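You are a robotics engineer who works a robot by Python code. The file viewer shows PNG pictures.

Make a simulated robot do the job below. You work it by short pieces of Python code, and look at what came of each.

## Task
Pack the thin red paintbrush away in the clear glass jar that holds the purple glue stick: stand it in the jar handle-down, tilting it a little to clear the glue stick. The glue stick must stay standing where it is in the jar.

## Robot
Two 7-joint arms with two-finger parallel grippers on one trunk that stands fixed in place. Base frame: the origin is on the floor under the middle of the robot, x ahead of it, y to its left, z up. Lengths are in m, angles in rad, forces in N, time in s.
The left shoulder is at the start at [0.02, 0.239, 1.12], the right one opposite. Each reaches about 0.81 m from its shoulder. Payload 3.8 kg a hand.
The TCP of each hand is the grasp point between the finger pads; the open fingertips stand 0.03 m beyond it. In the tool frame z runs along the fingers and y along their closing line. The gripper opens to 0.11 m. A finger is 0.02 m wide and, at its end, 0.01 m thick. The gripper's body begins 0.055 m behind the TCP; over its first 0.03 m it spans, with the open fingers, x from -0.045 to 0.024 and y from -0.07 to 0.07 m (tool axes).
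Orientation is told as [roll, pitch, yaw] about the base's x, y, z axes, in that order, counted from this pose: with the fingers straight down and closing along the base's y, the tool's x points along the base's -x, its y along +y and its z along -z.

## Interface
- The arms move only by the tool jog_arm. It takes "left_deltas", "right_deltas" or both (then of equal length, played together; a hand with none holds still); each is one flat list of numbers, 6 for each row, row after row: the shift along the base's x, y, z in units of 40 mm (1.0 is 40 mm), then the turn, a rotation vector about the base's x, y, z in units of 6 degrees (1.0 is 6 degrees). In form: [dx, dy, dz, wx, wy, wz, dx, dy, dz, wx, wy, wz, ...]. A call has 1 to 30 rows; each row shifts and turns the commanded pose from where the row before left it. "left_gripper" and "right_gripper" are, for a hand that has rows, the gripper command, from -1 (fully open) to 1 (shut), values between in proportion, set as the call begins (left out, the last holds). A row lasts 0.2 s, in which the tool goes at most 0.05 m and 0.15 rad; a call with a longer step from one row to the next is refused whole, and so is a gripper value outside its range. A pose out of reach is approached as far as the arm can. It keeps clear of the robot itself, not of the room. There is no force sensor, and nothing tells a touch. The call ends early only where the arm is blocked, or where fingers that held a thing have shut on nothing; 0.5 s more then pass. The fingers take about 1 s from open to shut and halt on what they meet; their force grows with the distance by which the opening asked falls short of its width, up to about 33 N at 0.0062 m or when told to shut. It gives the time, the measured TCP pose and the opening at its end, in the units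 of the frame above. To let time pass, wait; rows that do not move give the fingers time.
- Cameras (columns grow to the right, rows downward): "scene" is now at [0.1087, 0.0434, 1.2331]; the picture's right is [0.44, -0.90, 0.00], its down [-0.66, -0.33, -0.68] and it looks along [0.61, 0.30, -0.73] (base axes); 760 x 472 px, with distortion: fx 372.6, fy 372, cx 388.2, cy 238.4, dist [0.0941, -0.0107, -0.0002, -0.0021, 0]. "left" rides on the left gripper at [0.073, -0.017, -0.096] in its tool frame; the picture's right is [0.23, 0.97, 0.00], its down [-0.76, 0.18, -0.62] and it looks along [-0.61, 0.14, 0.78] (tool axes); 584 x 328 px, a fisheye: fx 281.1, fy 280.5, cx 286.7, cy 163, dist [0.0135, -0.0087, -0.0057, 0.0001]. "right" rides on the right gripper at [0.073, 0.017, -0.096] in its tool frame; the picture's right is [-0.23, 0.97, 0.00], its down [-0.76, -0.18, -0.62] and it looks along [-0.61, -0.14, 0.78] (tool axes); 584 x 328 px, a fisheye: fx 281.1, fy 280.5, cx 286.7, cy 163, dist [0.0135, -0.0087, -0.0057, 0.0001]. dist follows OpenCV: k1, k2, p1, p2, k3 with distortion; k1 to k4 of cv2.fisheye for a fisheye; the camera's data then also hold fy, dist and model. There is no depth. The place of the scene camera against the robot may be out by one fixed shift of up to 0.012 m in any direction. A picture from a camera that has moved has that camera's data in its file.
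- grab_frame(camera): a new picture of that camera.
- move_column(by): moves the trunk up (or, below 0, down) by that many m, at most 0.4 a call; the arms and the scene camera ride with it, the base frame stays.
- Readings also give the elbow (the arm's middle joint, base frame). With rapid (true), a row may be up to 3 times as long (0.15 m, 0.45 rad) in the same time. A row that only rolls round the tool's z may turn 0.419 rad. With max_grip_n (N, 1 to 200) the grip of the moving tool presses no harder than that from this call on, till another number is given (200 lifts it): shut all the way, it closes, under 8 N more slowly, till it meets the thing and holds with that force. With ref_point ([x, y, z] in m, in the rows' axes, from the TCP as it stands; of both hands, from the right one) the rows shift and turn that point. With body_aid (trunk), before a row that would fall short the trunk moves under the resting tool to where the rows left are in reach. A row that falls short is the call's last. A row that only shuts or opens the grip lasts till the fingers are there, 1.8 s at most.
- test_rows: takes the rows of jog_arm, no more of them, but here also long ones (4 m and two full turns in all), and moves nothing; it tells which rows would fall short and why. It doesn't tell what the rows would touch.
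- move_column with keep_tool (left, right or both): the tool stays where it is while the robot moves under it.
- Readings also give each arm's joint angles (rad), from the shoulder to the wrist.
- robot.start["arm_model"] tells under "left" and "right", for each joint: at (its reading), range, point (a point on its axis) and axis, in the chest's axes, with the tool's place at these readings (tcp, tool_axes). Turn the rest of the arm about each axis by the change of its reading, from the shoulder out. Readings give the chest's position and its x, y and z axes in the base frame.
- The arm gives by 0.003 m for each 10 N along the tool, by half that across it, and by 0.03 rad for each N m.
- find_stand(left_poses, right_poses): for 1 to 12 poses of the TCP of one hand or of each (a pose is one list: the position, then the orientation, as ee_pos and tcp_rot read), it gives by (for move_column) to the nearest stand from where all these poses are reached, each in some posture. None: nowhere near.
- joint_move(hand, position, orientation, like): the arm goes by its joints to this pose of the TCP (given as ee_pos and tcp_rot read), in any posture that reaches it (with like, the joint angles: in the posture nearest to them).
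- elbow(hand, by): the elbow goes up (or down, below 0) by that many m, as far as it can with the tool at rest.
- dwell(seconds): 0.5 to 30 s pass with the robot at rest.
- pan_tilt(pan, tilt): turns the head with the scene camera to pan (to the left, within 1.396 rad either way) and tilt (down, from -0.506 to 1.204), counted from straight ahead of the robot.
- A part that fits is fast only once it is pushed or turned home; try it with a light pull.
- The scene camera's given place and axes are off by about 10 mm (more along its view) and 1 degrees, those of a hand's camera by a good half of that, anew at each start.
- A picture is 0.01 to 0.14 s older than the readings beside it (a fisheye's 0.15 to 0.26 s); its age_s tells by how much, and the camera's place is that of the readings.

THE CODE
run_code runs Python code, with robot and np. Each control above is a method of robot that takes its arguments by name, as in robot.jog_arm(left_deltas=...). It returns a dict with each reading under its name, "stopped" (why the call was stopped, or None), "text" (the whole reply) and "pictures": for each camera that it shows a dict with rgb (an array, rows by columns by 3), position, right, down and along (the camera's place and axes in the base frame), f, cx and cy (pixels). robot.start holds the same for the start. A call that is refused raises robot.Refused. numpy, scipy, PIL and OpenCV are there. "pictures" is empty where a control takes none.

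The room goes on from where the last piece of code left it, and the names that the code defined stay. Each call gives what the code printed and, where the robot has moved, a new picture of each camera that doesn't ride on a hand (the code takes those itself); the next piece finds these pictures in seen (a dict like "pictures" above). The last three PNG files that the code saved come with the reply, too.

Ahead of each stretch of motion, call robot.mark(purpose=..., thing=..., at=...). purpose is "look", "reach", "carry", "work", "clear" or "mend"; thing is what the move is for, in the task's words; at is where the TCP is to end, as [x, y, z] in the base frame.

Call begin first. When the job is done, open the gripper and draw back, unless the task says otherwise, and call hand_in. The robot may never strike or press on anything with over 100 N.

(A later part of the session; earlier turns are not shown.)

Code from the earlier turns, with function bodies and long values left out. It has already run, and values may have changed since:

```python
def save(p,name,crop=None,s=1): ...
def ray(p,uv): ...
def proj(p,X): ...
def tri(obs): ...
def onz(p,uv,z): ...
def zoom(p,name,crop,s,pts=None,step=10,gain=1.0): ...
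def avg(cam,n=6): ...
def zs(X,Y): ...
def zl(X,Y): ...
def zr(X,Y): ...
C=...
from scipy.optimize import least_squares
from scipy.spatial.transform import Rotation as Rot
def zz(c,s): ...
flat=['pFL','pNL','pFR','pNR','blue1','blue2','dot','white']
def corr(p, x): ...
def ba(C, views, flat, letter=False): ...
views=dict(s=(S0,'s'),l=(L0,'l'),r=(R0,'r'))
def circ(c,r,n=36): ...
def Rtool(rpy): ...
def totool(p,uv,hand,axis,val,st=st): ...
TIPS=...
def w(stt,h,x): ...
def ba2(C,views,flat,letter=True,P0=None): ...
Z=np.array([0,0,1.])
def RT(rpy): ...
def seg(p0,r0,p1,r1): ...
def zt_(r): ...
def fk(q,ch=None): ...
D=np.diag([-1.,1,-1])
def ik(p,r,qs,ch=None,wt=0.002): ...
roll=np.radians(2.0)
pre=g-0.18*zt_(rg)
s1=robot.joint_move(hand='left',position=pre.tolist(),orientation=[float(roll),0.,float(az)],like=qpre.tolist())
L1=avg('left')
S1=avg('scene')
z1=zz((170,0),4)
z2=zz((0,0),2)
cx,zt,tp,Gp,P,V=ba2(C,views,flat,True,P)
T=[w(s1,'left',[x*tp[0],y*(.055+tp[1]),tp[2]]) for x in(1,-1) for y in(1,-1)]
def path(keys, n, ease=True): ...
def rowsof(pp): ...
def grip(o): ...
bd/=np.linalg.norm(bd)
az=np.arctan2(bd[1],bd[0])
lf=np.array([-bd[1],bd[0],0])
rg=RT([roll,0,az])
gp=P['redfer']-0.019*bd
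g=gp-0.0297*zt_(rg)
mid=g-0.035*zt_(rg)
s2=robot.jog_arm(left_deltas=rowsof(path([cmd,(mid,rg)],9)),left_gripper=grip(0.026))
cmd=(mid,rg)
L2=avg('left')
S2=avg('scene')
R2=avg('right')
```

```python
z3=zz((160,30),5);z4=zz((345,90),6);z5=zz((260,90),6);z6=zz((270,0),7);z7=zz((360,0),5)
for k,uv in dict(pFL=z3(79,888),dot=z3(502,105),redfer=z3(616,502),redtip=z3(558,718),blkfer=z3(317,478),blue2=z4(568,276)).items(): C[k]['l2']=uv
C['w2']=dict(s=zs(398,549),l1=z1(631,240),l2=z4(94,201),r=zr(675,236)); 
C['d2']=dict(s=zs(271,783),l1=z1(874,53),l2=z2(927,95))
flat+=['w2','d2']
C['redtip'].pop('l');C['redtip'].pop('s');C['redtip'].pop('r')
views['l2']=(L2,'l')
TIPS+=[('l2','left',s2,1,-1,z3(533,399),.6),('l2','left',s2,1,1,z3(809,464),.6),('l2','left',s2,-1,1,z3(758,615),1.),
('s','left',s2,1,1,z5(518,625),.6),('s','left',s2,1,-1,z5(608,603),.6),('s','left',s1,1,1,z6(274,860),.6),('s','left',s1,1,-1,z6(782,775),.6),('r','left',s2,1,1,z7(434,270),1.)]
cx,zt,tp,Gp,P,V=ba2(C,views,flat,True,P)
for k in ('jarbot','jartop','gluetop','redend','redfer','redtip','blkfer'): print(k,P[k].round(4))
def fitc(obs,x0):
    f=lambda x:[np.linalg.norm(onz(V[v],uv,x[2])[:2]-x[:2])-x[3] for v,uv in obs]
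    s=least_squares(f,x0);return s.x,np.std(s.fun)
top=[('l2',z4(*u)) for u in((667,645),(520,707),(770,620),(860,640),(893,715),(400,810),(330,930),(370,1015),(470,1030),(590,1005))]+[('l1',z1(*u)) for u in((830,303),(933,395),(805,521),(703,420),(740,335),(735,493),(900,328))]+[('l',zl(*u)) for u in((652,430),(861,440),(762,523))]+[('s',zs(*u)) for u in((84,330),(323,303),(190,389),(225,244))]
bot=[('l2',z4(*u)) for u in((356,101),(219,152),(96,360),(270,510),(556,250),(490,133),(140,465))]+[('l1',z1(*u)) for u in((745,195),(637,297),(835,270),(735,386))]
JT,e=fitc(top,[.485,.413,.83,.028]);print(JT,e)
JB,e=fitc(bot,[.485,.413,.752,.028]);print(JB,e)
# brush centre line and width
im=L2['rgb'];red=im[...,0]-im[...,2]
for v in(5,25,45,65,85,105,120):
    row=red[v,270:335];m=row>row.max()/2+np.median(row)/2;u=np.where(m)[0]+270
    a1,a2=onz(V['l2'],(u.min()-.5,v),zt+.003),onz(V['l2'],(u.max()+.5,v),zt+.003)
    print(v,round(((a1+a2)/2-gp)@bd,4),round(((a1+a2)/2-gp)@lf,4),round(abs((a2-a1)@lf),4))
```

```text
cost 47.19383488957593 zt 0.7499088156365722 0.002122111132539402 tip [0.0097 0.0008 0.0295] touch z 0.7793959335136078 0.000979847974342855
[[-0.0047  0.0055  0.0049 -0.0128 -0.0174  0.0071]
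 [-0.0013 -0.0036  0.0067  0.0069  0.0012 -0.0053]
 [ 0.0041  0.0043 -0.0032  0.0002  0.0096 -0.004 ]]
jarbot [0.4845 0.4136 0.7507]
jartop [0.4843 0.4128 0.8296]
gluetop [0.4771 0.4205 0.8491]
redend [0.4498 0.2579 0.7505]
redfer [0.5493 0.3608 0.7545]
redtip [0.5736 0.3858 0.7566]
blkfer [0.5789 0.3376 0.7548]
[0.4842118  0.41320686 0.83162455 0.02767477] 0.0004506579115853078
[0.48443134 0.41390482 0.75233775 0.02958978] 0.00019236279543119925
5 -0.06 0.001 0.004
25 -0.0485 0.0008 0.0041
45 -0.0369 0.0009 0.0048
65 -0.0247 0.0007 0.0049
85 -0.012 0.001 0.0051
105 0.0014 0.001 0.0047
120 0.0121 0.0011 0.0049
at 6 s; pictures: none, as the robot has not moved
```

```python
g=g+0.0008*lf; g[2]=0.7801
robot.mark(purpose='reach',thing='thin red paintbrush',at=g.tolist())
s3=robot.jog_arm(left_deltas=rowsof(path([cmd,(g,rg)],5)));cmd=(g,rg)
print(s3['left_ee_pos'],s3['left_tcp_rot'],s3['stopped'])
if s3['stopped'] is None:
    s4_=robot.jog_arm(left_deltas=[0]*6,left_gripper=1,max_grip_n=15)
    print(s4_['text'])
L3=avg('left');S3=avg('scene');R3=avg('right')
zoom(L3,'l.png',(0,0,584,328),2,gain=1.4,step=20)
zoom(S3,'s.png',(260,100,420,270),6,gain=1.4)
zoom(L3,'l2.png',(230,60,350,220),6,gain=1.8)
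```

```text
[0.5367, 0.3466, 0.7801] [0.035, -0.003, 0.803] None
t: 8.9
left_ee_pos: [0.5362, 0.3471, 0.7797]
left_tcp_rot: [0.034, -0.002, 0.8]
left_opening: 0.005
left_joint angles: [1.176, 0.735, -1.356, 1.157, 1.312, -1.436, 1.216]
left_elbow: [0.2611, 0.4294, 1.0251]
right_ee_pos: [0.416, 0.063, 1.1523]
right_tcp_rot: [0.002, -0.002, -0.002]
right_opening: 0.1098
right_joint angles: [1.909, -0.033, -1.307, 1.199, -1.33, 1.918, -1.822]
right_elbow: [0.3211, -0.2017, 1.2338]
left joints allow a turn about the tool's z of: [4.189, -1.745]
trunk travel left (down, up): [-0.217, 0.353]
chest position: [-0.001, 0.0002, 1.1212]
chest axes: [[1.0, 0.0, 0.0002], [0.0, 1.0, 0.0001], [-0.0002, -0.0001, 1.0]]
head pan, tilt: [0.459, 0.824]
at 9 s; pictures: scene, l.png, s.png, l2.png
```

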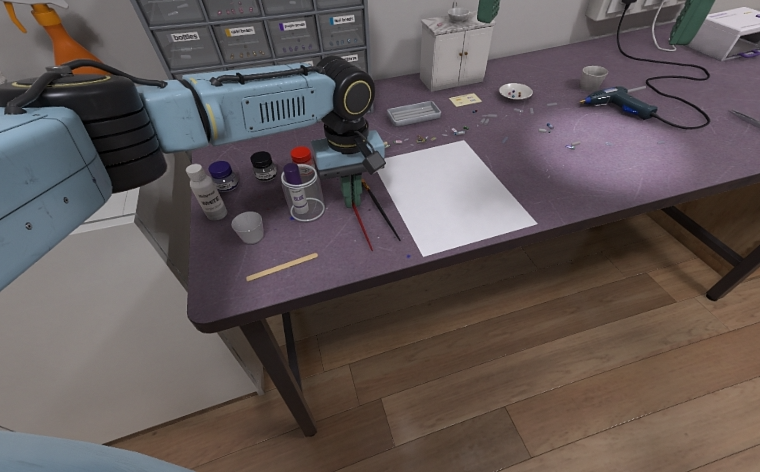

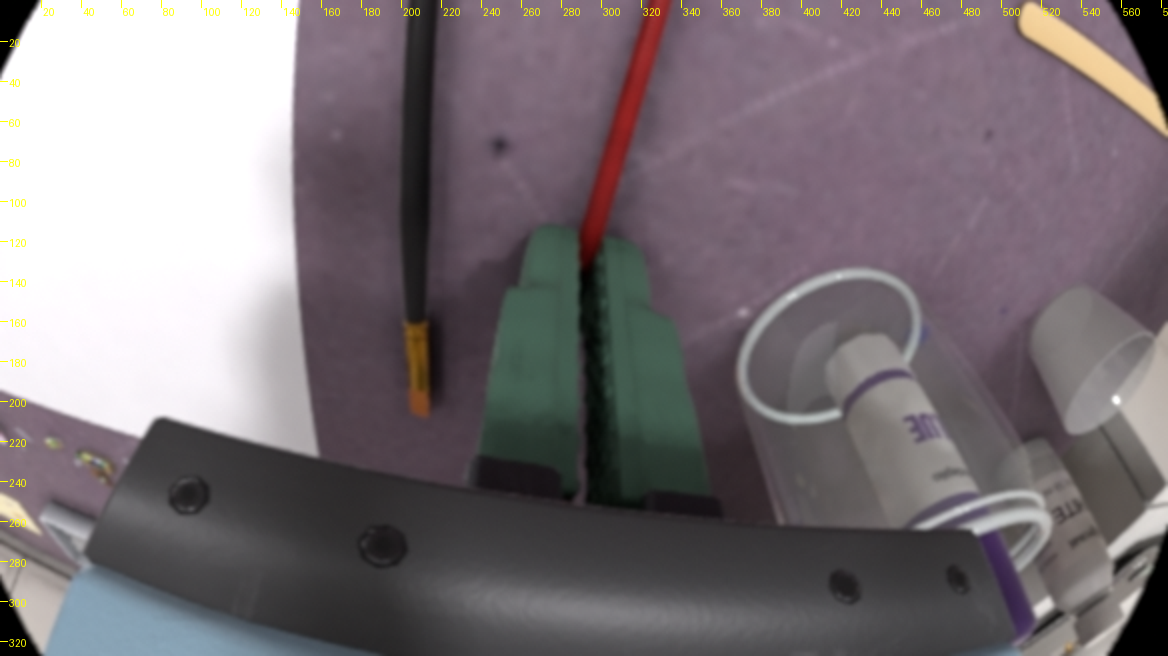

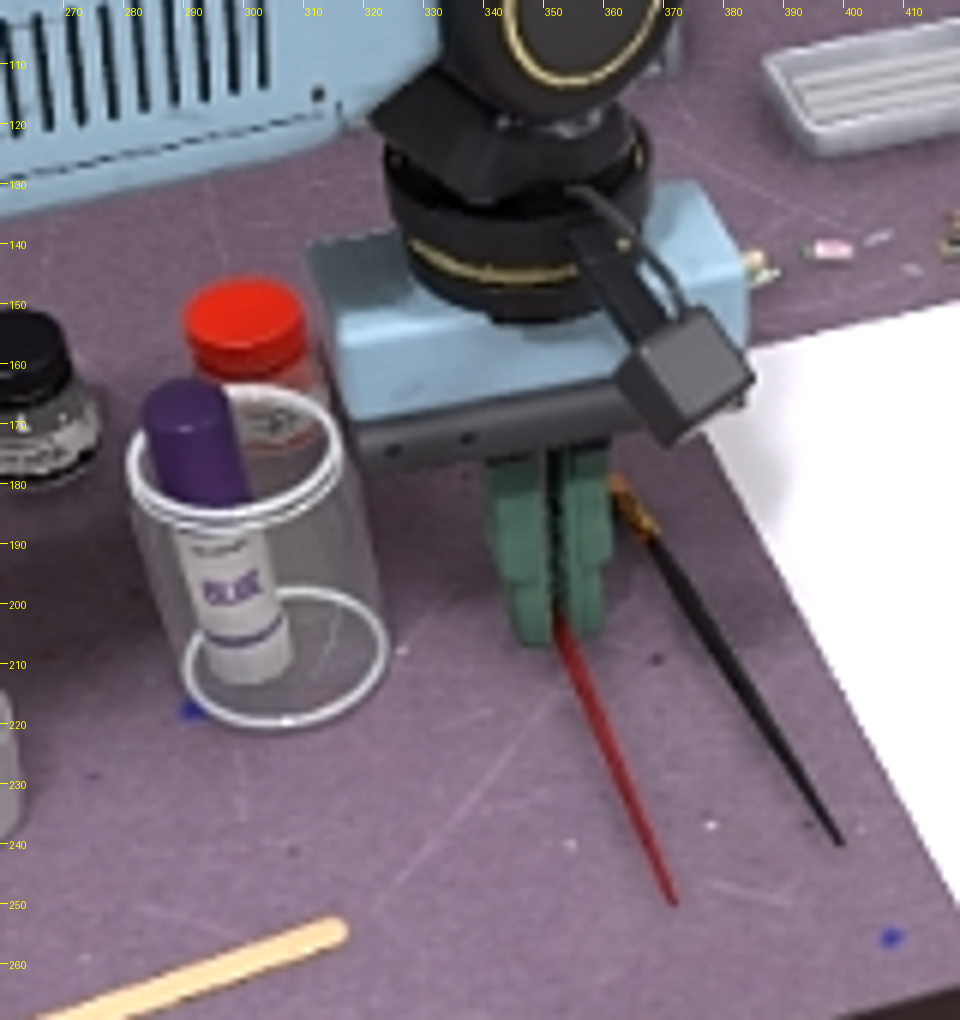

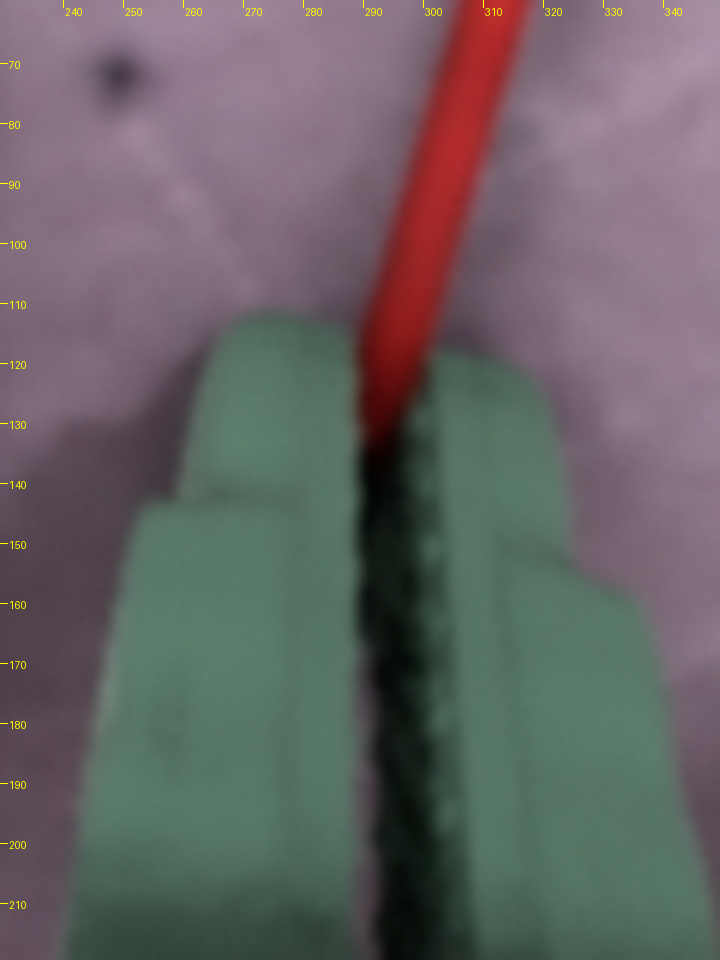

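```python
J=np.array([0.4843,0.4135,0]);
def jar(b_,l_,z_): return J+b_*bd-l_*lf+z_*Z
def tojar(X): return np.array([(X-J)@bd,-(X-J)@lf,X[2]])
def W(p,r,x): return p+r.as_matrix()@D@np.array(x)
Eh=np.array([0.1235,0,0.028]);Gh=np.array([0,0,0.026])
rh=RT([0,-np.radians(78),az]);ph=jar(0.003,0.0135,0.852)-rh.as_matrix()@D@Eh
def ss(x): x=np.clip(x,0,1);return 3*x*x-2*x**3
Ga=W(*cmd,Gh);Gb=W(ph,rh,Gh);rv=(rh*cmd[1].inv()).as_rotvec()
n=20;pp=[]
for i in range(n+1):
    s=i/n
    r=Rot.from_rotvec(rv*ss((s-.12)/.88))*cmd[1]
    Gx=Ga+(Gb-Ga)*np.array([ss((s-.35)/.65),ss((s-.35)/.65),ss(s/.9)])
    pp.append((Gx-r.as_matrix()@D@Gh,r))
    print(i,tojar(W(*pp[-1],Eh)).round(3),tojar(W(*pp[-1],[.024,.055,-.055])).round(3),tojar(W(*pp[-1],[.073,-.017,-.096])).round(3))
rows=rowsof(pp);A=np.array(rows).reshape(-1,6);print(np.linalg.norm(A[:,:3],axis=1).max()*.04,np.linalg.norm(A[:,3:],axis=1).max()*np.radians(6))
rf=RT([0,-np.radians(70),az]);pf=jar(-0.010,0.010,0.756)-rf.as_matrix()@D@Eh
print(robot.test_rows(left_deltas=rows+[float(v) for v in seg(ph,rh,pf,rf)])['text'])
q=np.array(s4_['left_joint angles'])
for p,r in pp[::4]+[(pf,rf)]:
    q,e=ik(p,r,q);print(q.round(2),fk(q)[2][3].round(2),fk(q)[2][5].round(2))
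```

```text
0 [-0.135  0.083  0.752] [-0.035  0.031  0.837] [-0.084  0.105  0.875]
1 [-0.135  0.083  0.754] [-0.035  0.031  0.839] [-0.084  0.105  0.877]
2 [-0.135  0.083  0.76 ] [-0.035  0.031  0.844] [-0.084  0.105  0.883]
3 [-0.135  0.083  0.768] [-0.036  0.031  0.853] [-0.085  0.105  0.891]
4 [-0.135  0.083  0.776] [-0.038  0.031  0.864] [-0.088  0.104  0.901]
5 [-0.134  0.083  0.784] [-0.042  0.031  0.876] [-0.094  0.104  0.911]
6 [-0.133  0.083  0.791] [-0.047  0.031  0.889] [-0.101  0.104  0.92 ]
7 [-0.131  0.083  0.798] [-0.053  0.031  0.903] [-0.11   0.104  0.929]
8 [-0.127  0.082  0.804] [-0.06   0.029  0.916] [-0.119  0.102  0.937]
9 [-0.12   0.078  0.81 ] [-0.065  0.026  0.929] [-0.126  0.098  0.944]
10 [-0.111  0.073  0.816] [-0.069  0.02   0.94 ] [-0.132  0.093  0.948]
11 [-0.099  0.067  0.823] [-0.072  0.014  0.95 ] [-0.135  0.086  0.951]
12 [-0.086  0.06   0.829] [-0.073  0.006  0.958] [-0.136  0.079  0.952]
13 [-0.071  0.052  0.835] [-0.073 -0.002  0.965] [-0.135  0.07   0.952]
14 [-0.056  0.044  0.841] [-0.071 -0.01   0.97 ] [-0.132  0.062  0.951]
15 [-0.041  0.036  0.846] [-0.069 -0.018  0.973] [-0.128  0.054  0.948]
16 [-0.027  0.029  0.851] [-0.066 -0.025  0.974] [-0.122  0.047  0.944]
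17 [-0.015  0.023  0.853] [-0.063 -0.032  0.974] [-0.117  0.04   0.94 ]
18 [-0.005  0.018  0.853] [-0.06  -0.037  0.971] [-0.112  0.035  0.934]
19 [0.001 0.015 0.852] [-0.058 -0.04   0.968] [-0.109  0.032  0.929]
20 [0.003 0.013 0.852] [-0.057 -0.042  0.967] [-0.108  0.03   0.927]
0.01757664295770182 0.11579701521923147
every row is in reach
[ 1.18  0.73 -1.36  1.14  1.31 -1.44  1.21] [0.26 0.43 1.03] [0.54 0.34 0.97]
[ 1.21  0.76 -1.35  1.23  1.3  -1.48  1.26] [0.26 0.44 1.04] [0.54 0.34 1.  ]
[ 1.29  0.85 -1.38  1.57  1.06 -1.55  1.5 ] [0.25 0.46 1.06] [0.49 0.3  1.05]
[ 1.35  0.95 -1.44  1.89  0.67 -1.7   1.69] [0.23 0.48 1.08] [0.43 0.26 1.07]
[ 1.35  1.04 -1.55  2.07  0.24 -1.78  1.76] [0.2  0.5  1.08] [0.38 0.26 1.05]
[ 1.33  1.07 -1.62  2.09  0.02 -1.79  1.8 ] [0.19 0.51 1.08] [0.37 0.27 1.02]
[ 1.19  1.04 -1.67  1.96  0.05 -1.66  1.94] [0.19 0.5  1.05] [0.37 0.28 0.95]
at 9 s; pictures: scene
```

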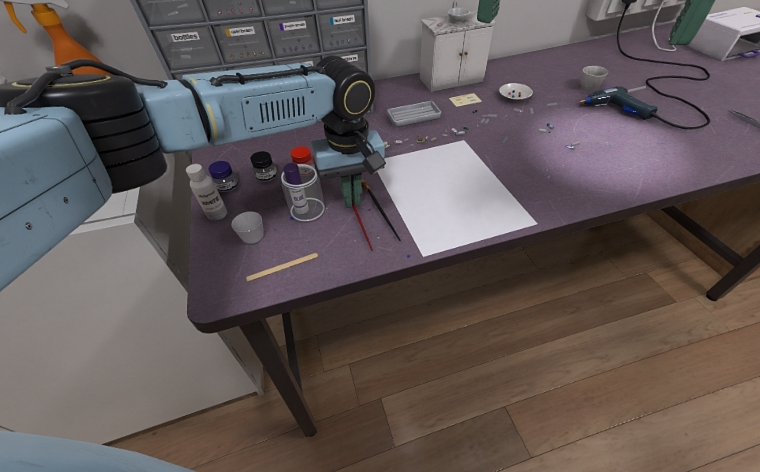

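```python
yw=np.radians(3);dd=np.array([np.cos(yw),np.sin(yw),0]);nn=np.array([np.sin(yw),-np.cos(yw),0])
def jar2(d_,n_,z_): return J+d_*dd+n_*nn+z_*Z
def toj2(X): return np.array([(X-J)@dd,(X-J)@nn,X[2]])
print('glue',toj2(P['gluetop']))
rh=RT([0,-np.radians(78),yw]);ph=jar2(0.006,0.0135,0.852)-rh.as_matrix()@D@Eh
Gb=W(ph,rh,Gh);rv=(rh*cmd[1].inv()).as_rotvec()
n=20;pp=[]
for i in range(n+1):
    s=i/n
    r=Rot.from_rotvec(rv*ss((s-.12)/.88))*cmd[1]
    Gx=Ga+(Gb-Ga)*np.array([ss((s-.35)/.65),ss((s-.35)/.65),ss(s/.86)])
    pp.append((Gx-r.as_matrix()@D@Gh,r))
    pts=np.array([W(*pp[-1],Eh+(Gh-Eh)*t) for t in np.linspace(0,1.4,30)])
    dr=np.maximum(np.linalg.norm(pts[:,:2]-J[:2],axis=1)-.033,0);dz=np.maximum(pts[:,2]-.834,0)
    dg=np.hypot(np.maximum(np.linalg.norm(pts[:,:2]-P['gluetop'][:2],axis=1)-.012,0),np.maximum(pts[:,2]-.85,0))
    print(i,tojar(pts[0]).round(3),tojar(W(*pp[-1],[.024,.055,-.055])).round(3),np.hypot(dr,dz).min().round(3),dg.min().round(3))
rows=rowsof(pp);A=np.array(rows).reshape(-1,6);print(np.linalg.norm(A[:,:3],axis=1).max()*.04,np.linalg.norm(A[:,3:],axis=1).max()*np.radians(6))
rf=RT([0,-np.radians(70),yw]);pf=jar2(-0.008,0.012,0.756)-rf.as_matrix()@D@Eh
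print(robot.test_rows(left_deltas=rows+[float(v) for v in seg(ph,rh,pf,rf)+seg(pf,rf,pf-0.07*dd+0.1*Z,rf)])['text'])
q=np.array(s4_['left_joint angles'])
for p,r in pp[::4]+[(pf,rf)]:
    q,e=ik(p,r,q);print(q.round(2),fk(q)[2][3].round(2),fk(q)[2][5].round(2))
```

```text
glue [-0.00685946 -0.00732363  0.84910892]
0 [-0.135  0.083  0.752] [-0.035  0.031  0.837] 0.05 0.081
1 [-0.135  0.083  0.754] [-0.035  0.031  0.839] 0.05 0.081
2 [-0.135  0.083  0.76 ] [-0.035  0.031  0.845] 0.05 0.081
3 [-0.135  0.083  0.769] [-0.036  0.031  0.854] 0.05 0.081
4 [-0.135  0.081  0.778] [-0.037  0.03   0.866] 0.051 0.082
5 [-0.134  0.079  0.787] [-0.039  0.028  0.878] 0.051 0.082
6 [-0.133  0.075  0.796] [-0.042  0.025  0.891] 0.051 0.082
7 [-0.131  0.071  0.804] [-0.046  0.021  0.905] 0.051 0.082
8 [-0.127  0.066  0.812] [-0.049  0.016  0.918] 0.053 0.081
9 [-0.12   0.06   0.819] [-0.05   0.009  0.93 ] 0.056 0.08
10 [-0.111  0.053  0.826] [-0.05   0.     0.941] 0.059 0.079
11 [-0.1    0.046  0.832] [-0.049 -0.009  0.951] 0.058 0.077
12 [-0.087  0.039  0.838] [-0.046 -0.019  0.96 ] 0.054 0.072
13 [-0.073  0.033  0.844] [-0.042 -0.028  0.967] 0.046 0.065
14 [-0.059  0.028  0.849] [-0.037 -0.037  0.972] 0.035 0.055
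15 [-0.045  0.024  0.853] [-0.031 -0.046  0.975] 0.026 0.043
16 [-0.032  0.02   0.855] [-0.025 -0.053  0.975] 0.022 0.032
17 [-0.021  0.017  0.855] [-0.02  -0.059  0.973] 0.021 0.023
18 [-0.012  0.016  0.853] [-0.016 -0.064  0.97 ] 0.019 0.017
19 [-0.007  0.014  0.852] [-0.013 -0.066  0.967] 0.018 0.014
20 [-0.005  0.014  0.852] [-0.012 -0.068  0.967] 0.018 0.013
0.018513185839858205 0.13066722642824238
every row is in reach
[ 1.18  0.73 -1.36  1.14  1.31 -1.44  1.21] [0.26 0.43 1.03] [0.54 0.34 0.97]
[ 1.21  0.77 -1.35  1.24  1.3  -1.47  1.24] [0.26 0.44 1.04] [0.54 0.34 1.  ]
[ 1.26  0.94 -1.33  1.64  1.1  -1.43  1.35] [0.22 0.48 1.06] [0.47 0.32 1.06]
[ 1.24  1.19 -1.32  2.04  0.72 -1.25  1.38] [0.16 0.53 1.08] [0.38 0.33 1.08]
[ 1.14  1.42 -1.35  2.2   0.21 -0.91  1.49] [0.09 0.55 1.09] [0.32 0.37 1.05]
[ 1.05  1.49 -1.39  2.19 -0.19 -0.75  1.71] [0.07 0.56 1.1 ] [0.3  0.39 1.02]
[ 0.94  1.38 -1.46  2.04 -0.27 -0.72  1.78] [0.09 0.55 1.07] [0.31 0.39 0.95]
at 9 s; pictures: scene
```

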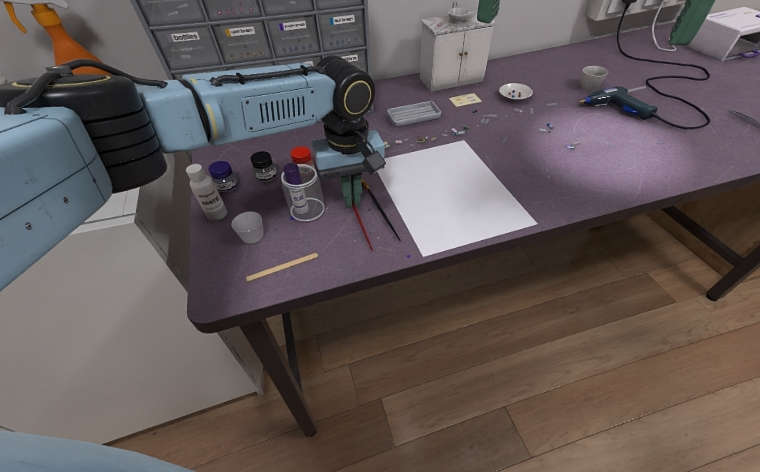

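```python
robot.mark(purpose='carry',thing='thin red paintbrush',at=pf.tolist())
s5=robot.jog_arm(left_deltas=rows);cmd=(ph,rh)
print(ph,s5['text'])
L5=avg('left');S5=avg('scene');R5=avg('right')
def meas(s): return np.array(s['left_ee_pos']),RT(s['left_tcp_rot'])
bp=[W(*meas(s5),Eh),W(*meas(s5),Gh)]
print(S5['position'],R5['position'])
zoom(L5,'l.png',(0,0,584,328),2,gain=1.2,step=20)
zoom(S5,'s.png',(230,30,380,230),6,gain=1.4,pts=proj(V['s'],bp))
zoom(R5,'r.png',(420,0,584,130),7,gain=1.4,pts=proj(V['r'],bp))
```

```text
[0.48928962 0.40024297 0.97862276] t: 13.2
left_ee_pos: [0.4894, 0.4004, 0.9786]
left_tcp_rot: [-0.002, -1.357, 0.051]
left_opening: 0.005
left_joint angles: [1.028, 1.494, -1.363, 2.189, -0.182, -0.745, 1.705]
left_elbow: [0.0708, 0.5569, 1.0976]
right_ee_pos: [0.4163, 0.0631, 1.1522]
right_tcp_rot: [0.002, -0.002, -0.002]
right_opening: 0.1098
right_joint angles: [1.909, -0.031, -1.307, 1.201, -1.33, 1.916, -1.82]
right_elbow: [0.3206, -0.2027, 1.2346]
left joints allow a turn about the tool's z of: [4.712, -1.222]
trunk travel left (down, up): [-0.217, 0.353]
chest position: [-0.0008, 0.0003, 1.1216]
chest axes: [[1.0, 0.0, 0.0], [0.0, 1.0, 0.0], [0.0, 0.0, 1.0]]
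head pan, tilt: [0.459, 0.824]
[0.1087 0.0434 1.2335] [0.3432 0.0801 1.2477]
at 13 s; pictures: scene, l.png, s.png, r.png
```

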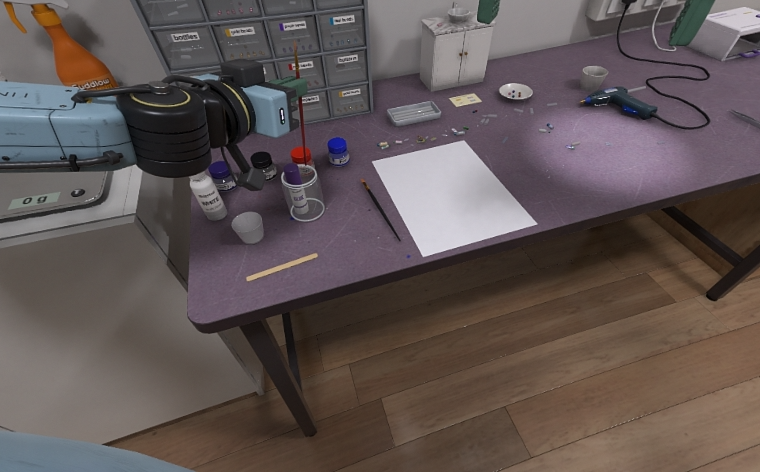

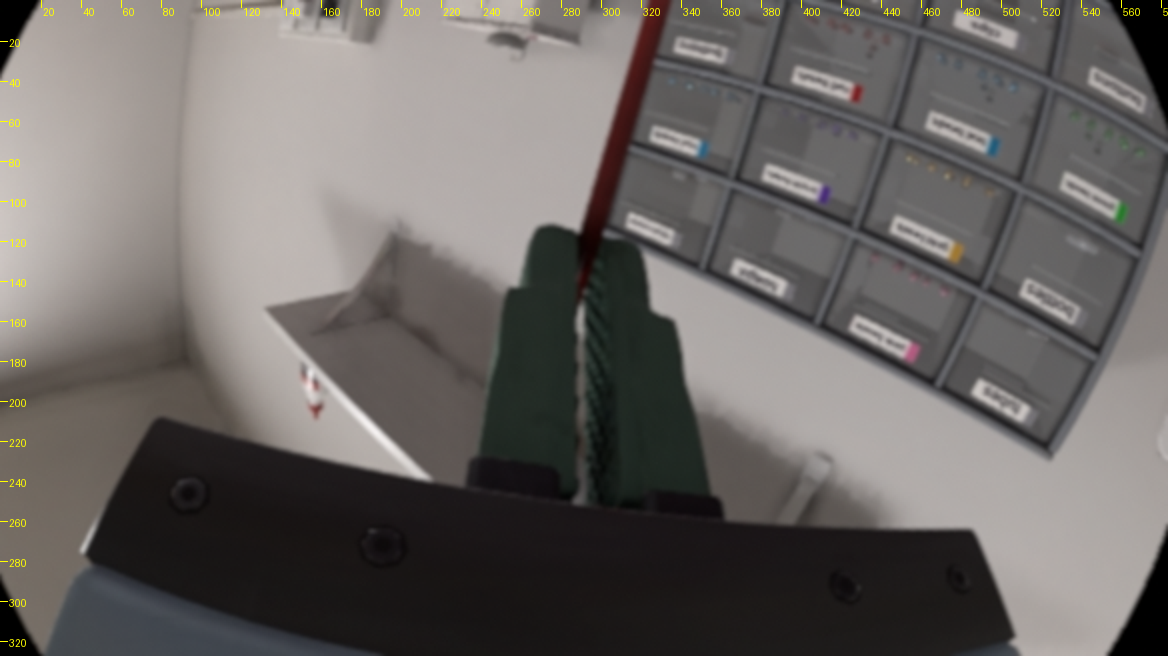

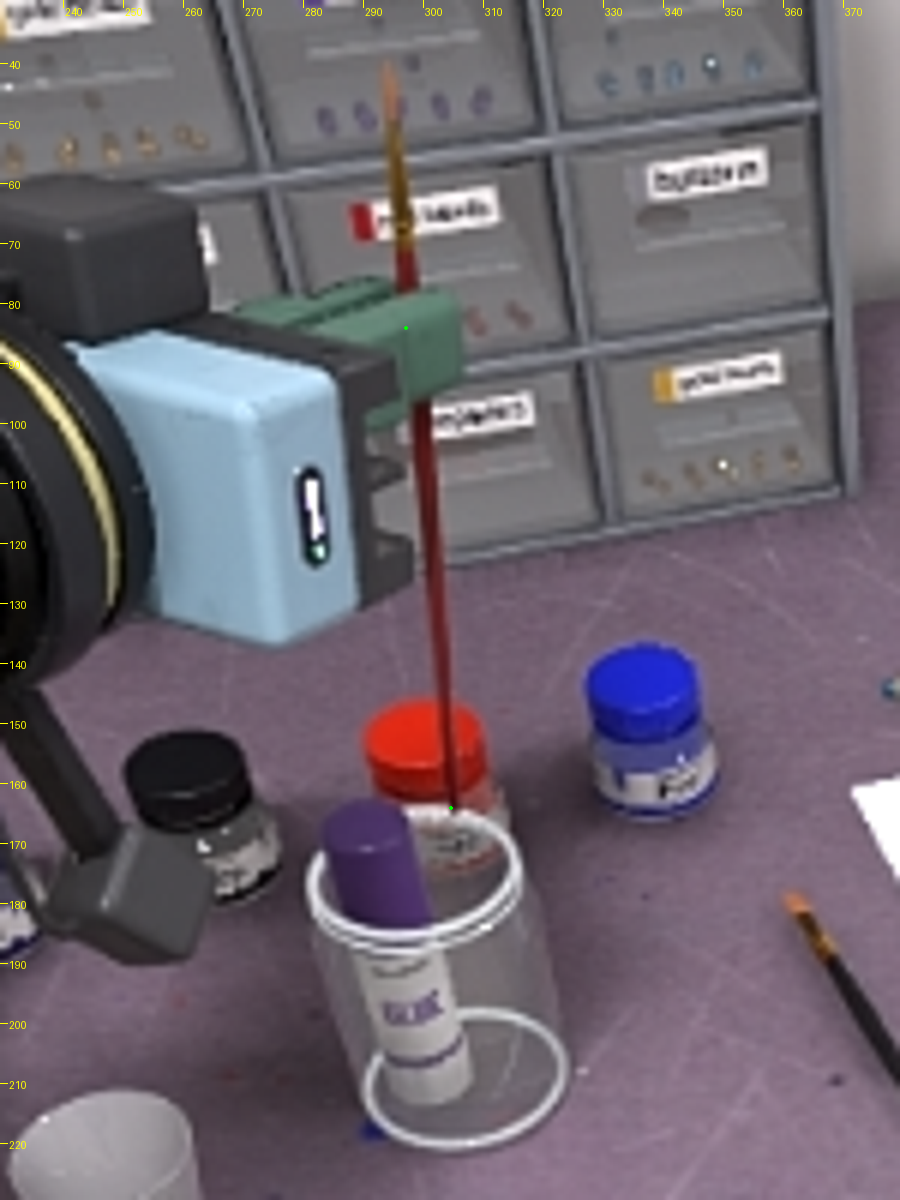

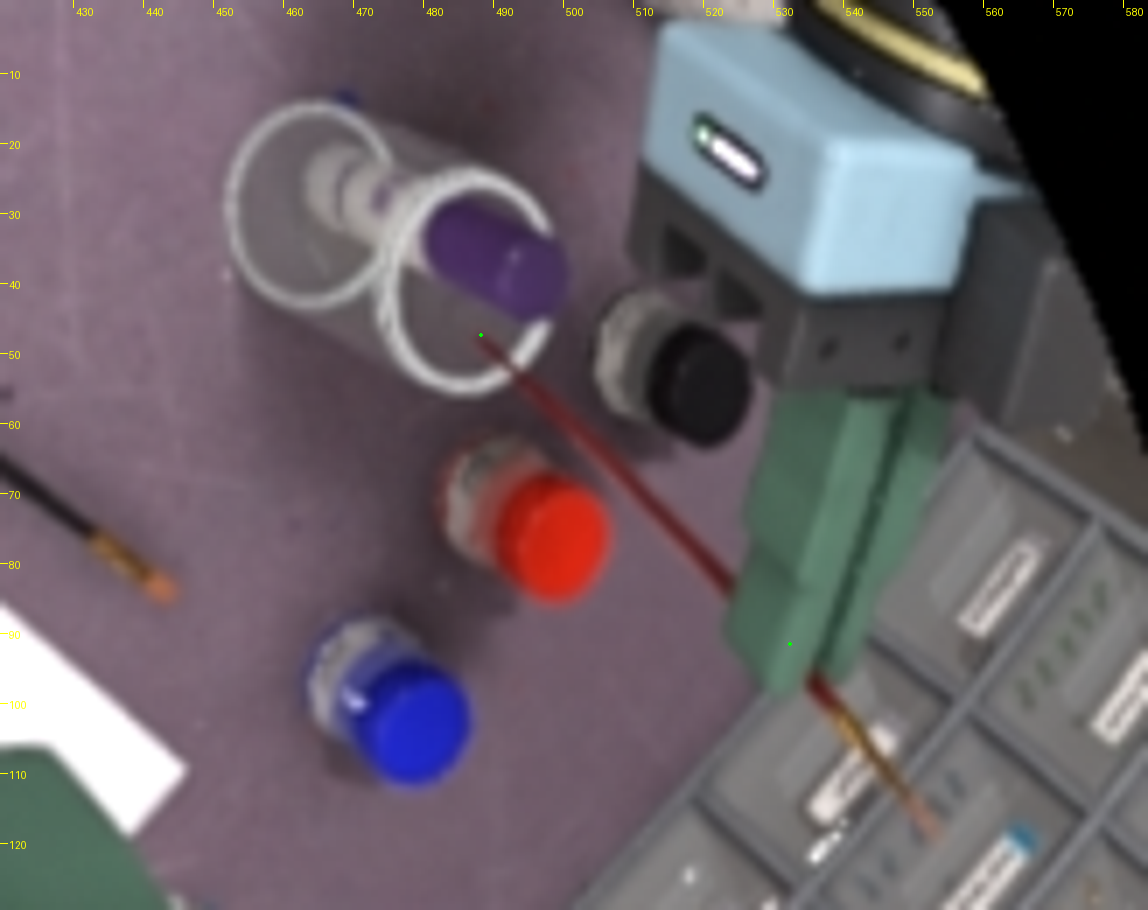

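```python
gt=P['gluetop']
for zf in(.751,.753,.755,.757,.759):
    print(zf,[round(float(np.linalg.norm(onz(V[v],uv,zf)[:2]-gt[:2])),4) for v,uv in(('l2',z4(405,263)),('l2',z4(316,352)),('l2',z4(465,268)),('l2',z4(345,298)),('s',zs(222,588)),('l1',z1(770,266)),('l',zl(812,240)),('r',zr(741,160)))])
E5,e=tri([(V['s'],zz((230,30),6)(453,815)),(V['r'],zz((420,0),7)(478,337))]);print(toj2(E5),e,toj2(W(*meas(s5),Eh)))
def check(p,r):
    e,gq=toj2(W(p,r,Eh)),toj2(W(p,r,Gh));c=e+(gq-e)*(0.8316-e[2])/(gq[2]-e[2])
    pts=np.array([e+(gq-e)*t for t in np.linspace(0,1,50)]);pts=pts[pts[:,2]<.853]
    return e.round(4),round(float(np.hypot(*c[:2])),4),round(float(np.linalg.norm(pts[:,:2]-toj2(gt)[:2],axis=1).min()-.012),4)
rf=RT([0,-np.radians(70.5),yw]);Ea=W(*cmd,Eh);Eb=jar2(-0.007,0.0125,0.7575)
n=10;pp=[]
for i in range(n+1):
    s=i/n;u=.3*s+.7*ss(s)
    r=Rot.from_rotvec((rf*cmd[1].inv()).as_rotvec()*u)*cmd[1]
    pp.append((Ea+(Eb-Ea)*u-r.as_matrix()@D@Eh,r));print(check(*pp[-1]))
```

```text
0.751 [0.0095, 0.011, 0.011, 0.0095, 0.0082, 0.0106, 0.0098, 0.0098]
0.753 [0.011, 0.0117, 0.0114, 0.0111, 0.0103, 0.0113, 0.0109, 0.0111]
0.755 [0.0126, 0.0126, 0.012, 0.0128, 0.0125, 0.0121, 0.012, 0.0123]
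0.757 [0.0142, 0.0137, 0.0129, 0.0145, 0.0146, 0.0129, 0.0131, 0.0136]
0.759 [0.0159, 0.0149, 0.014, 0.0162, 0.0168, 0.0137, 0.0142, 0.0149]
[0.00758714 0.01158038 0.84795904] [0.0002749406787912421, 0.0002749406787910499] [0.00556663 0.01340654 0.851971  ]
(array([0.006 , 0.0135, 0.852 ]), 0.0136, 0.0125)
(array([0.0054, 0.0135, 0.8473]), 0.0136, 0.0121)
(array([0.0043, 0.0134, 0.8395]), 0.0136, 0.0115)
(array([0.0029, 0.0133, 0.8292]), 0.0137, 0.0108)
(array([0.0012, 0.0131, 0.8174]), 0.014, 0.01)
(array([-5.000e-04,  1.300e-02,  8.048e-01]), 0.0146, 0.0093)
(array([-0.0022,  0.0129,  0.7921]), 0.0157, 0.0087)
(array([-0.0039,  0.0127,  0.7803]), 0.0172, 0.0083)
(array([-0.0053,  0.0126,  0.77  ]), 0.019, 0.008)
(array([-0.0064,  0.0125,  0.7622]), 0.0207, 0.0079)
(array([-0.007 ,  0.0125,  0.7575]), 0.0218, 0.0078)
at 13 s; pictures: none, as the robot has not moved
```

```python
Eb=jar2(-0.007,0.0125,0.7562);pp=[]
for i in range(n+1):
    s=i/n;u=.3*s+.7*ss(s)
    r=Rot.from_rotvec((rf*cmd[1].inv()).as_rotvec()*u)*cmd[1]
    pp.append((Ea+(Eb-Ea)*u-r.as_matrix()@D@Eh,r))
robot.mark(purpose='carry',thing='thin red paintbrush',at=pp[-1][0].tolist())
s6_=robot.jog_arm(left_deltas=rowsof(pp));cmd=pp[-1]
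print(cmd[0],s6_['left_ee_pos'],s6_['left_tcp_rot'],s6_['left_opening'],s6_['stopped'],check(*meas(s6_)))
L6=avg('left');S6=avg('scene');R6=avg('right')
bp=[W(*meas(s6_),Eh),W(*meas(s6_),Gh),gt]
zoom(L6,'l.png',(0,0,584,328),2,gain=1.2,step=20)
zoom(S6,'s.png',(240,100,370,235),7,gain=1.4,pts=proj(V['s'],bp))
zoom(R6,'r.png',(420,0,584,130),7,gain=1.4,pts=proj(V['r'],bp))
```

```text
[0.49277465 0.40142698 0.88196282] [0.4915, 0.4014, 0.8811] [-0.005, -1.236, 0.055] 0.005 None (array([-0.0076,  0.0126,  0.7553]), 0.0216, 0.008)
at 16 s; pictures: scene, l.png, s.png, r.png
```

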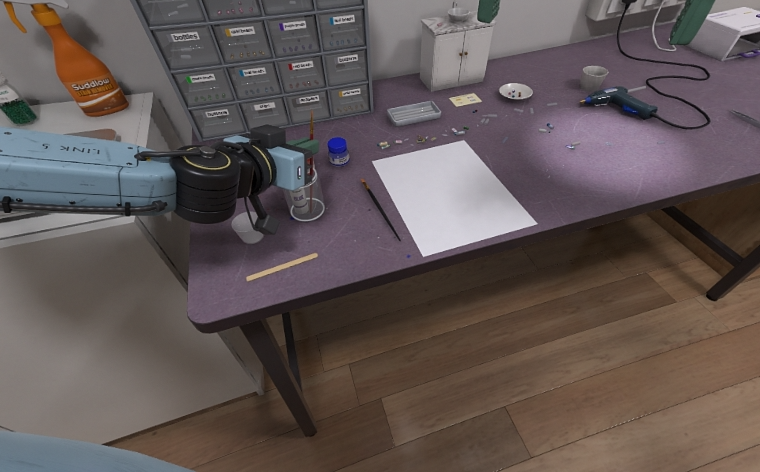

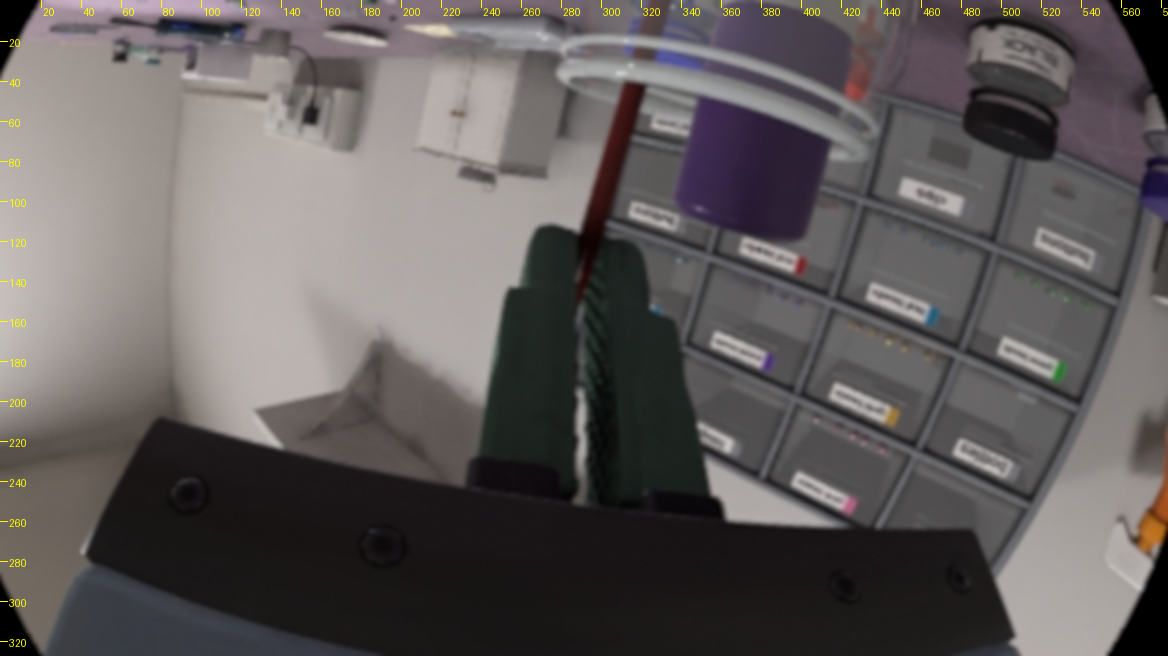

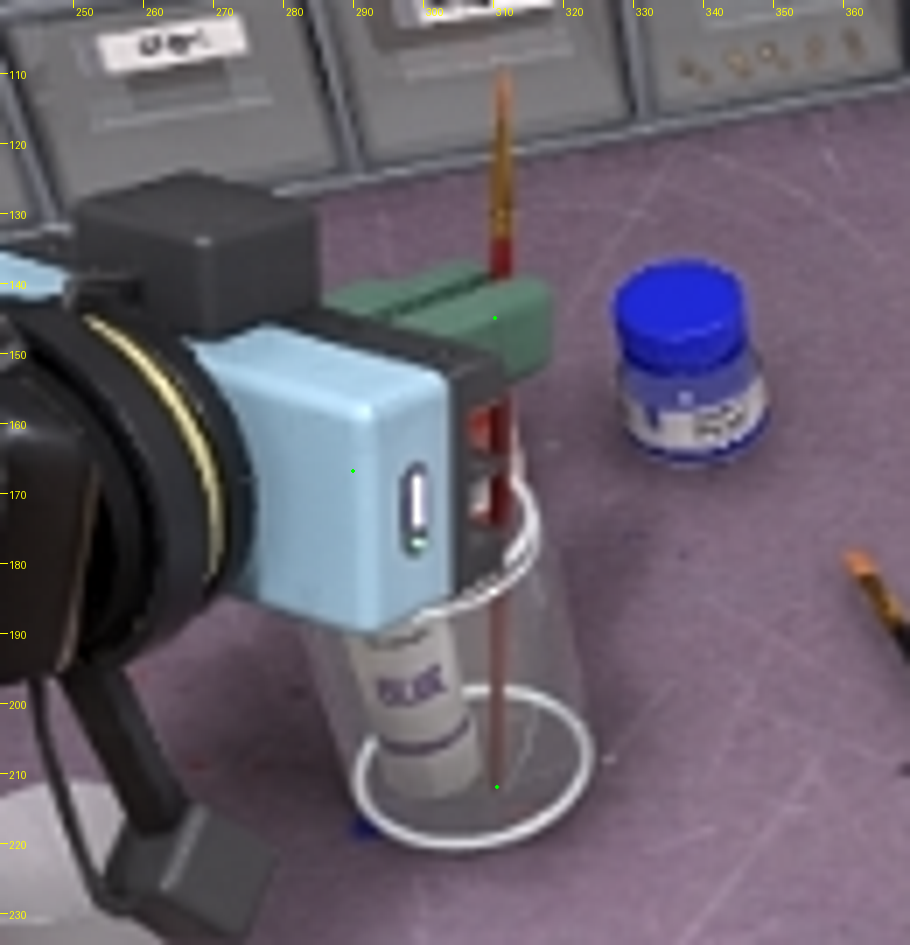

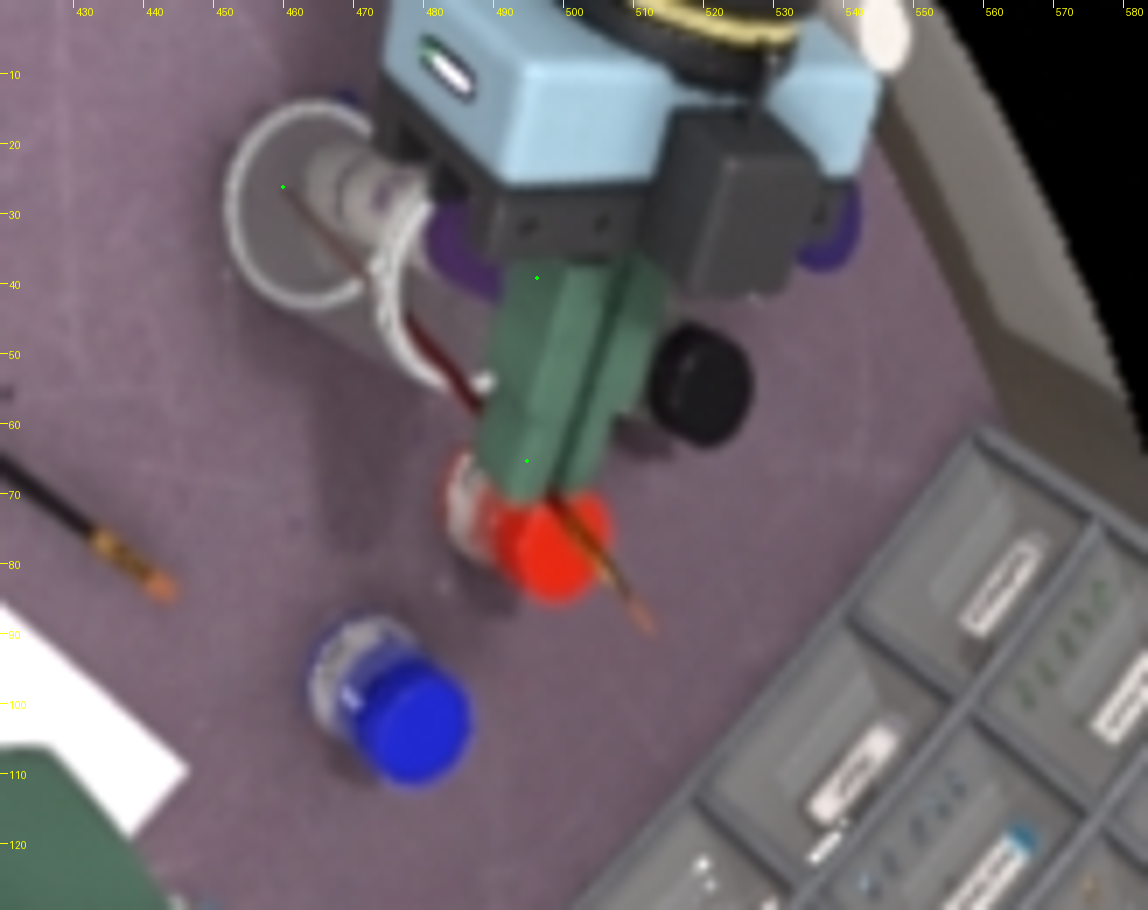

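```python
back=cmd[0]-0.075*dd+0.11*Z
robot.mark(purpose='clear',thing='thin red paintbrush',at=back.tolist())
s7_=robot.jog_arm(left_deltas=[0]*6,left_gripper=grip(0.04))
print(s7_['left_ee_pos'],s7_['left_opening'],s7_['stopped'])
L7=avg('left');S7=avg('scene');R7=avg('right')
zoom(L7,'l.png',(0,0,584,328),2,gain=1.2,step=20)
zoom(S7,'s.png',(240,100,370,235),7,gain=1.4)
zoom(R7,'r.png',(420,0,584,130),7,gain=1.4)
```

```text
[0.4916, 0.4013, 0.8811] 0.0399 None
at 16 s; pictures: scene, l.png, s.png, r.png
```

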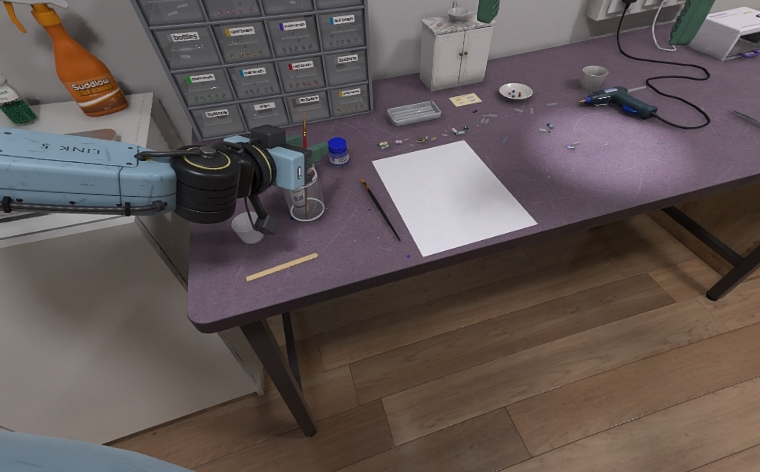

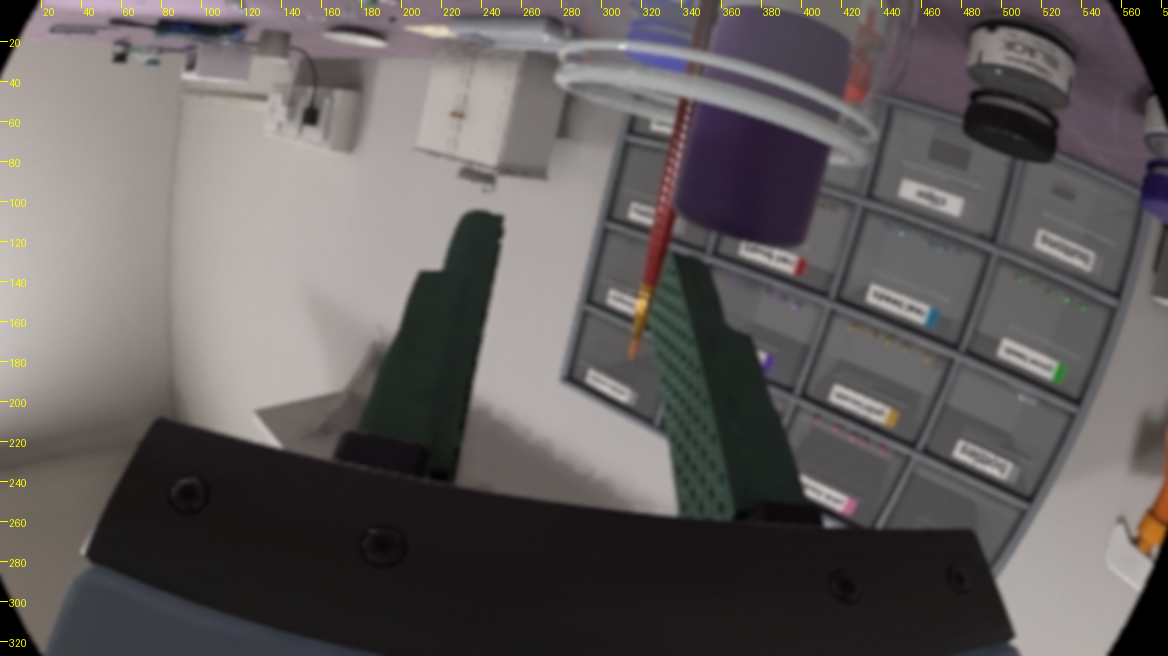

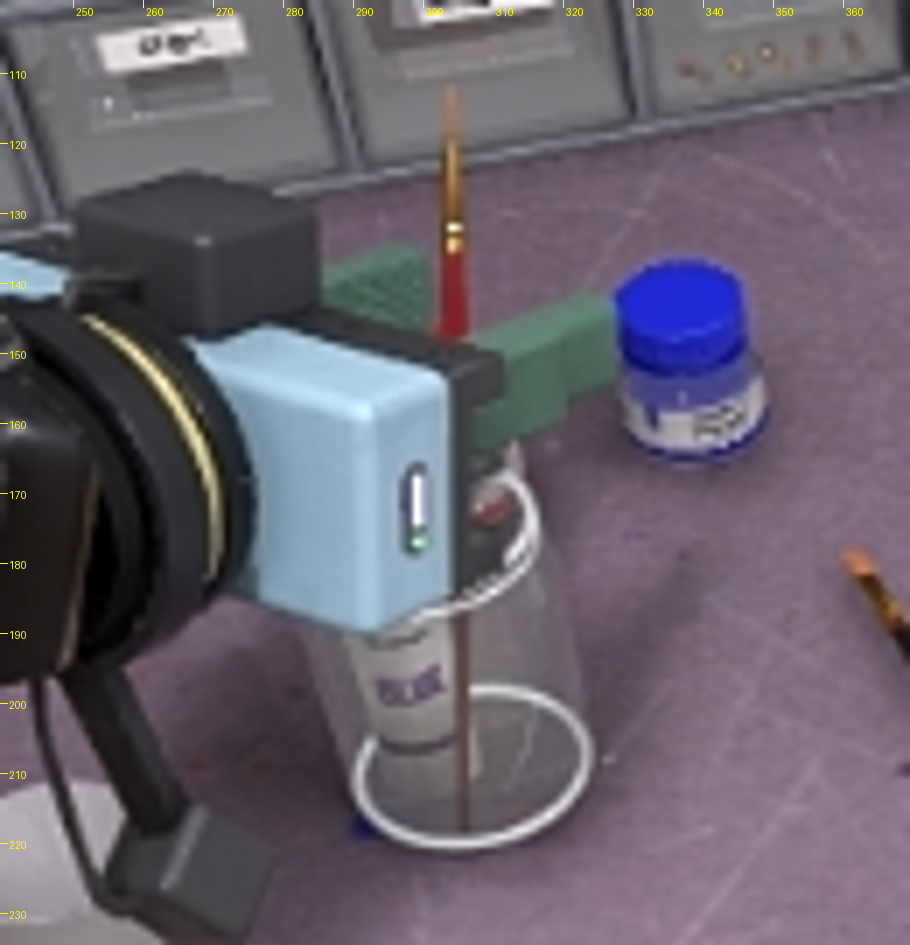

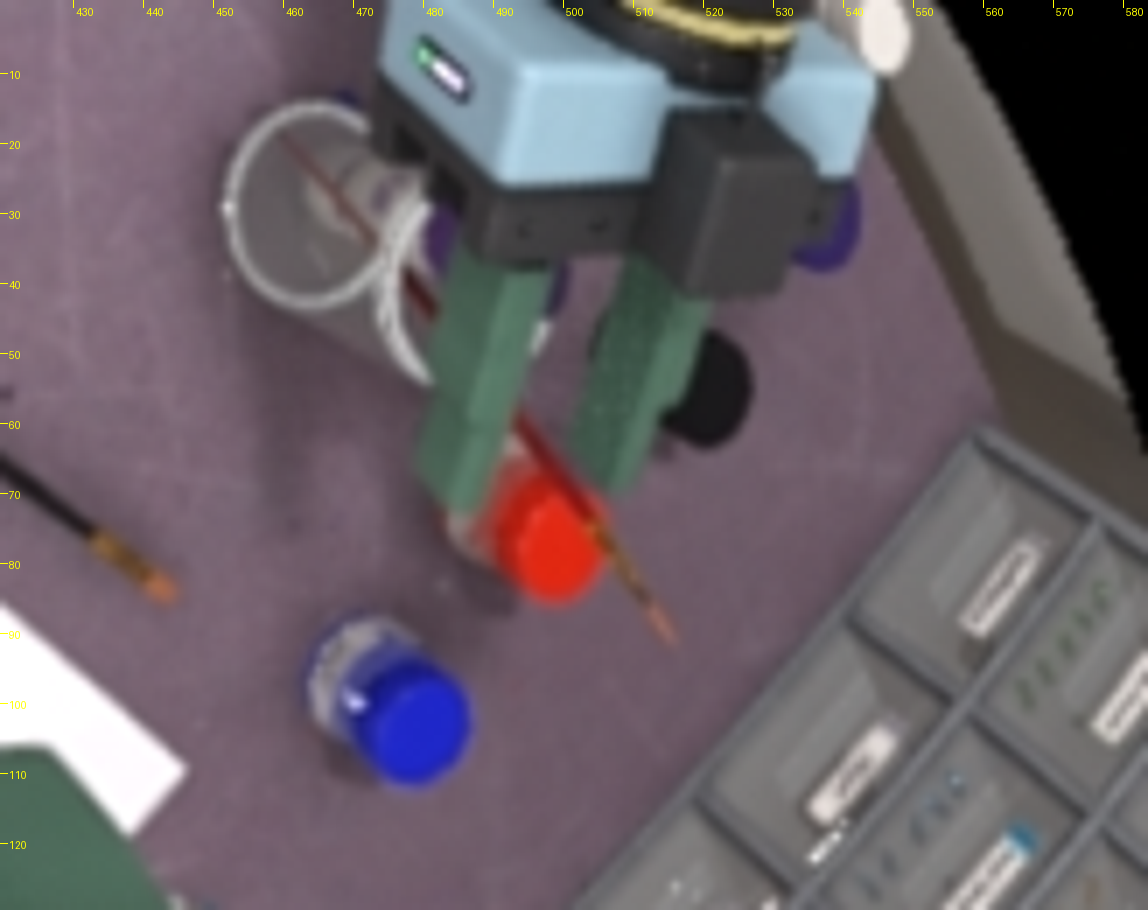

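```python
back=cmd[0]-0.085*dd+0.125*Z
rb=RT([0,-np.radians(55),yw])
rows=rowsof(path([cmd,(cmd[0]-0.05*dd+0.03*Z,None),(back,rb)],9))
t=robot.test_rows(left_deltas=rows)['text'];print(t)
if 'every row' in t:
    robot.mark(purpose='clear',thing='thin red paintbrush',at=back.tolist())
    s8=robot.jog_arm(left_deltas=rows,left_gripper=-1);cmd=(back,rb)
    print(s8['left_ee_pos'],s8['left_opening'],s8['stopped'])
S8=avg('scene');R8=avg('right')
mk=[gt]+list(circ(JB[:3],JB[3],12))
zoom(S8,'s.png',(240,100,370,235),7,gain=1.4,pts=proj(V['s'],mk))
zoom(R8,'r.png',(420,0,584,130),7,gain=1.4,pts=proj(V['r'],mk))
```

```text
every row is in reach
[0.4077, 0.3966, 1.0077] 0.11 None
at 19 s; pictures: scene, s.png, r.png
```

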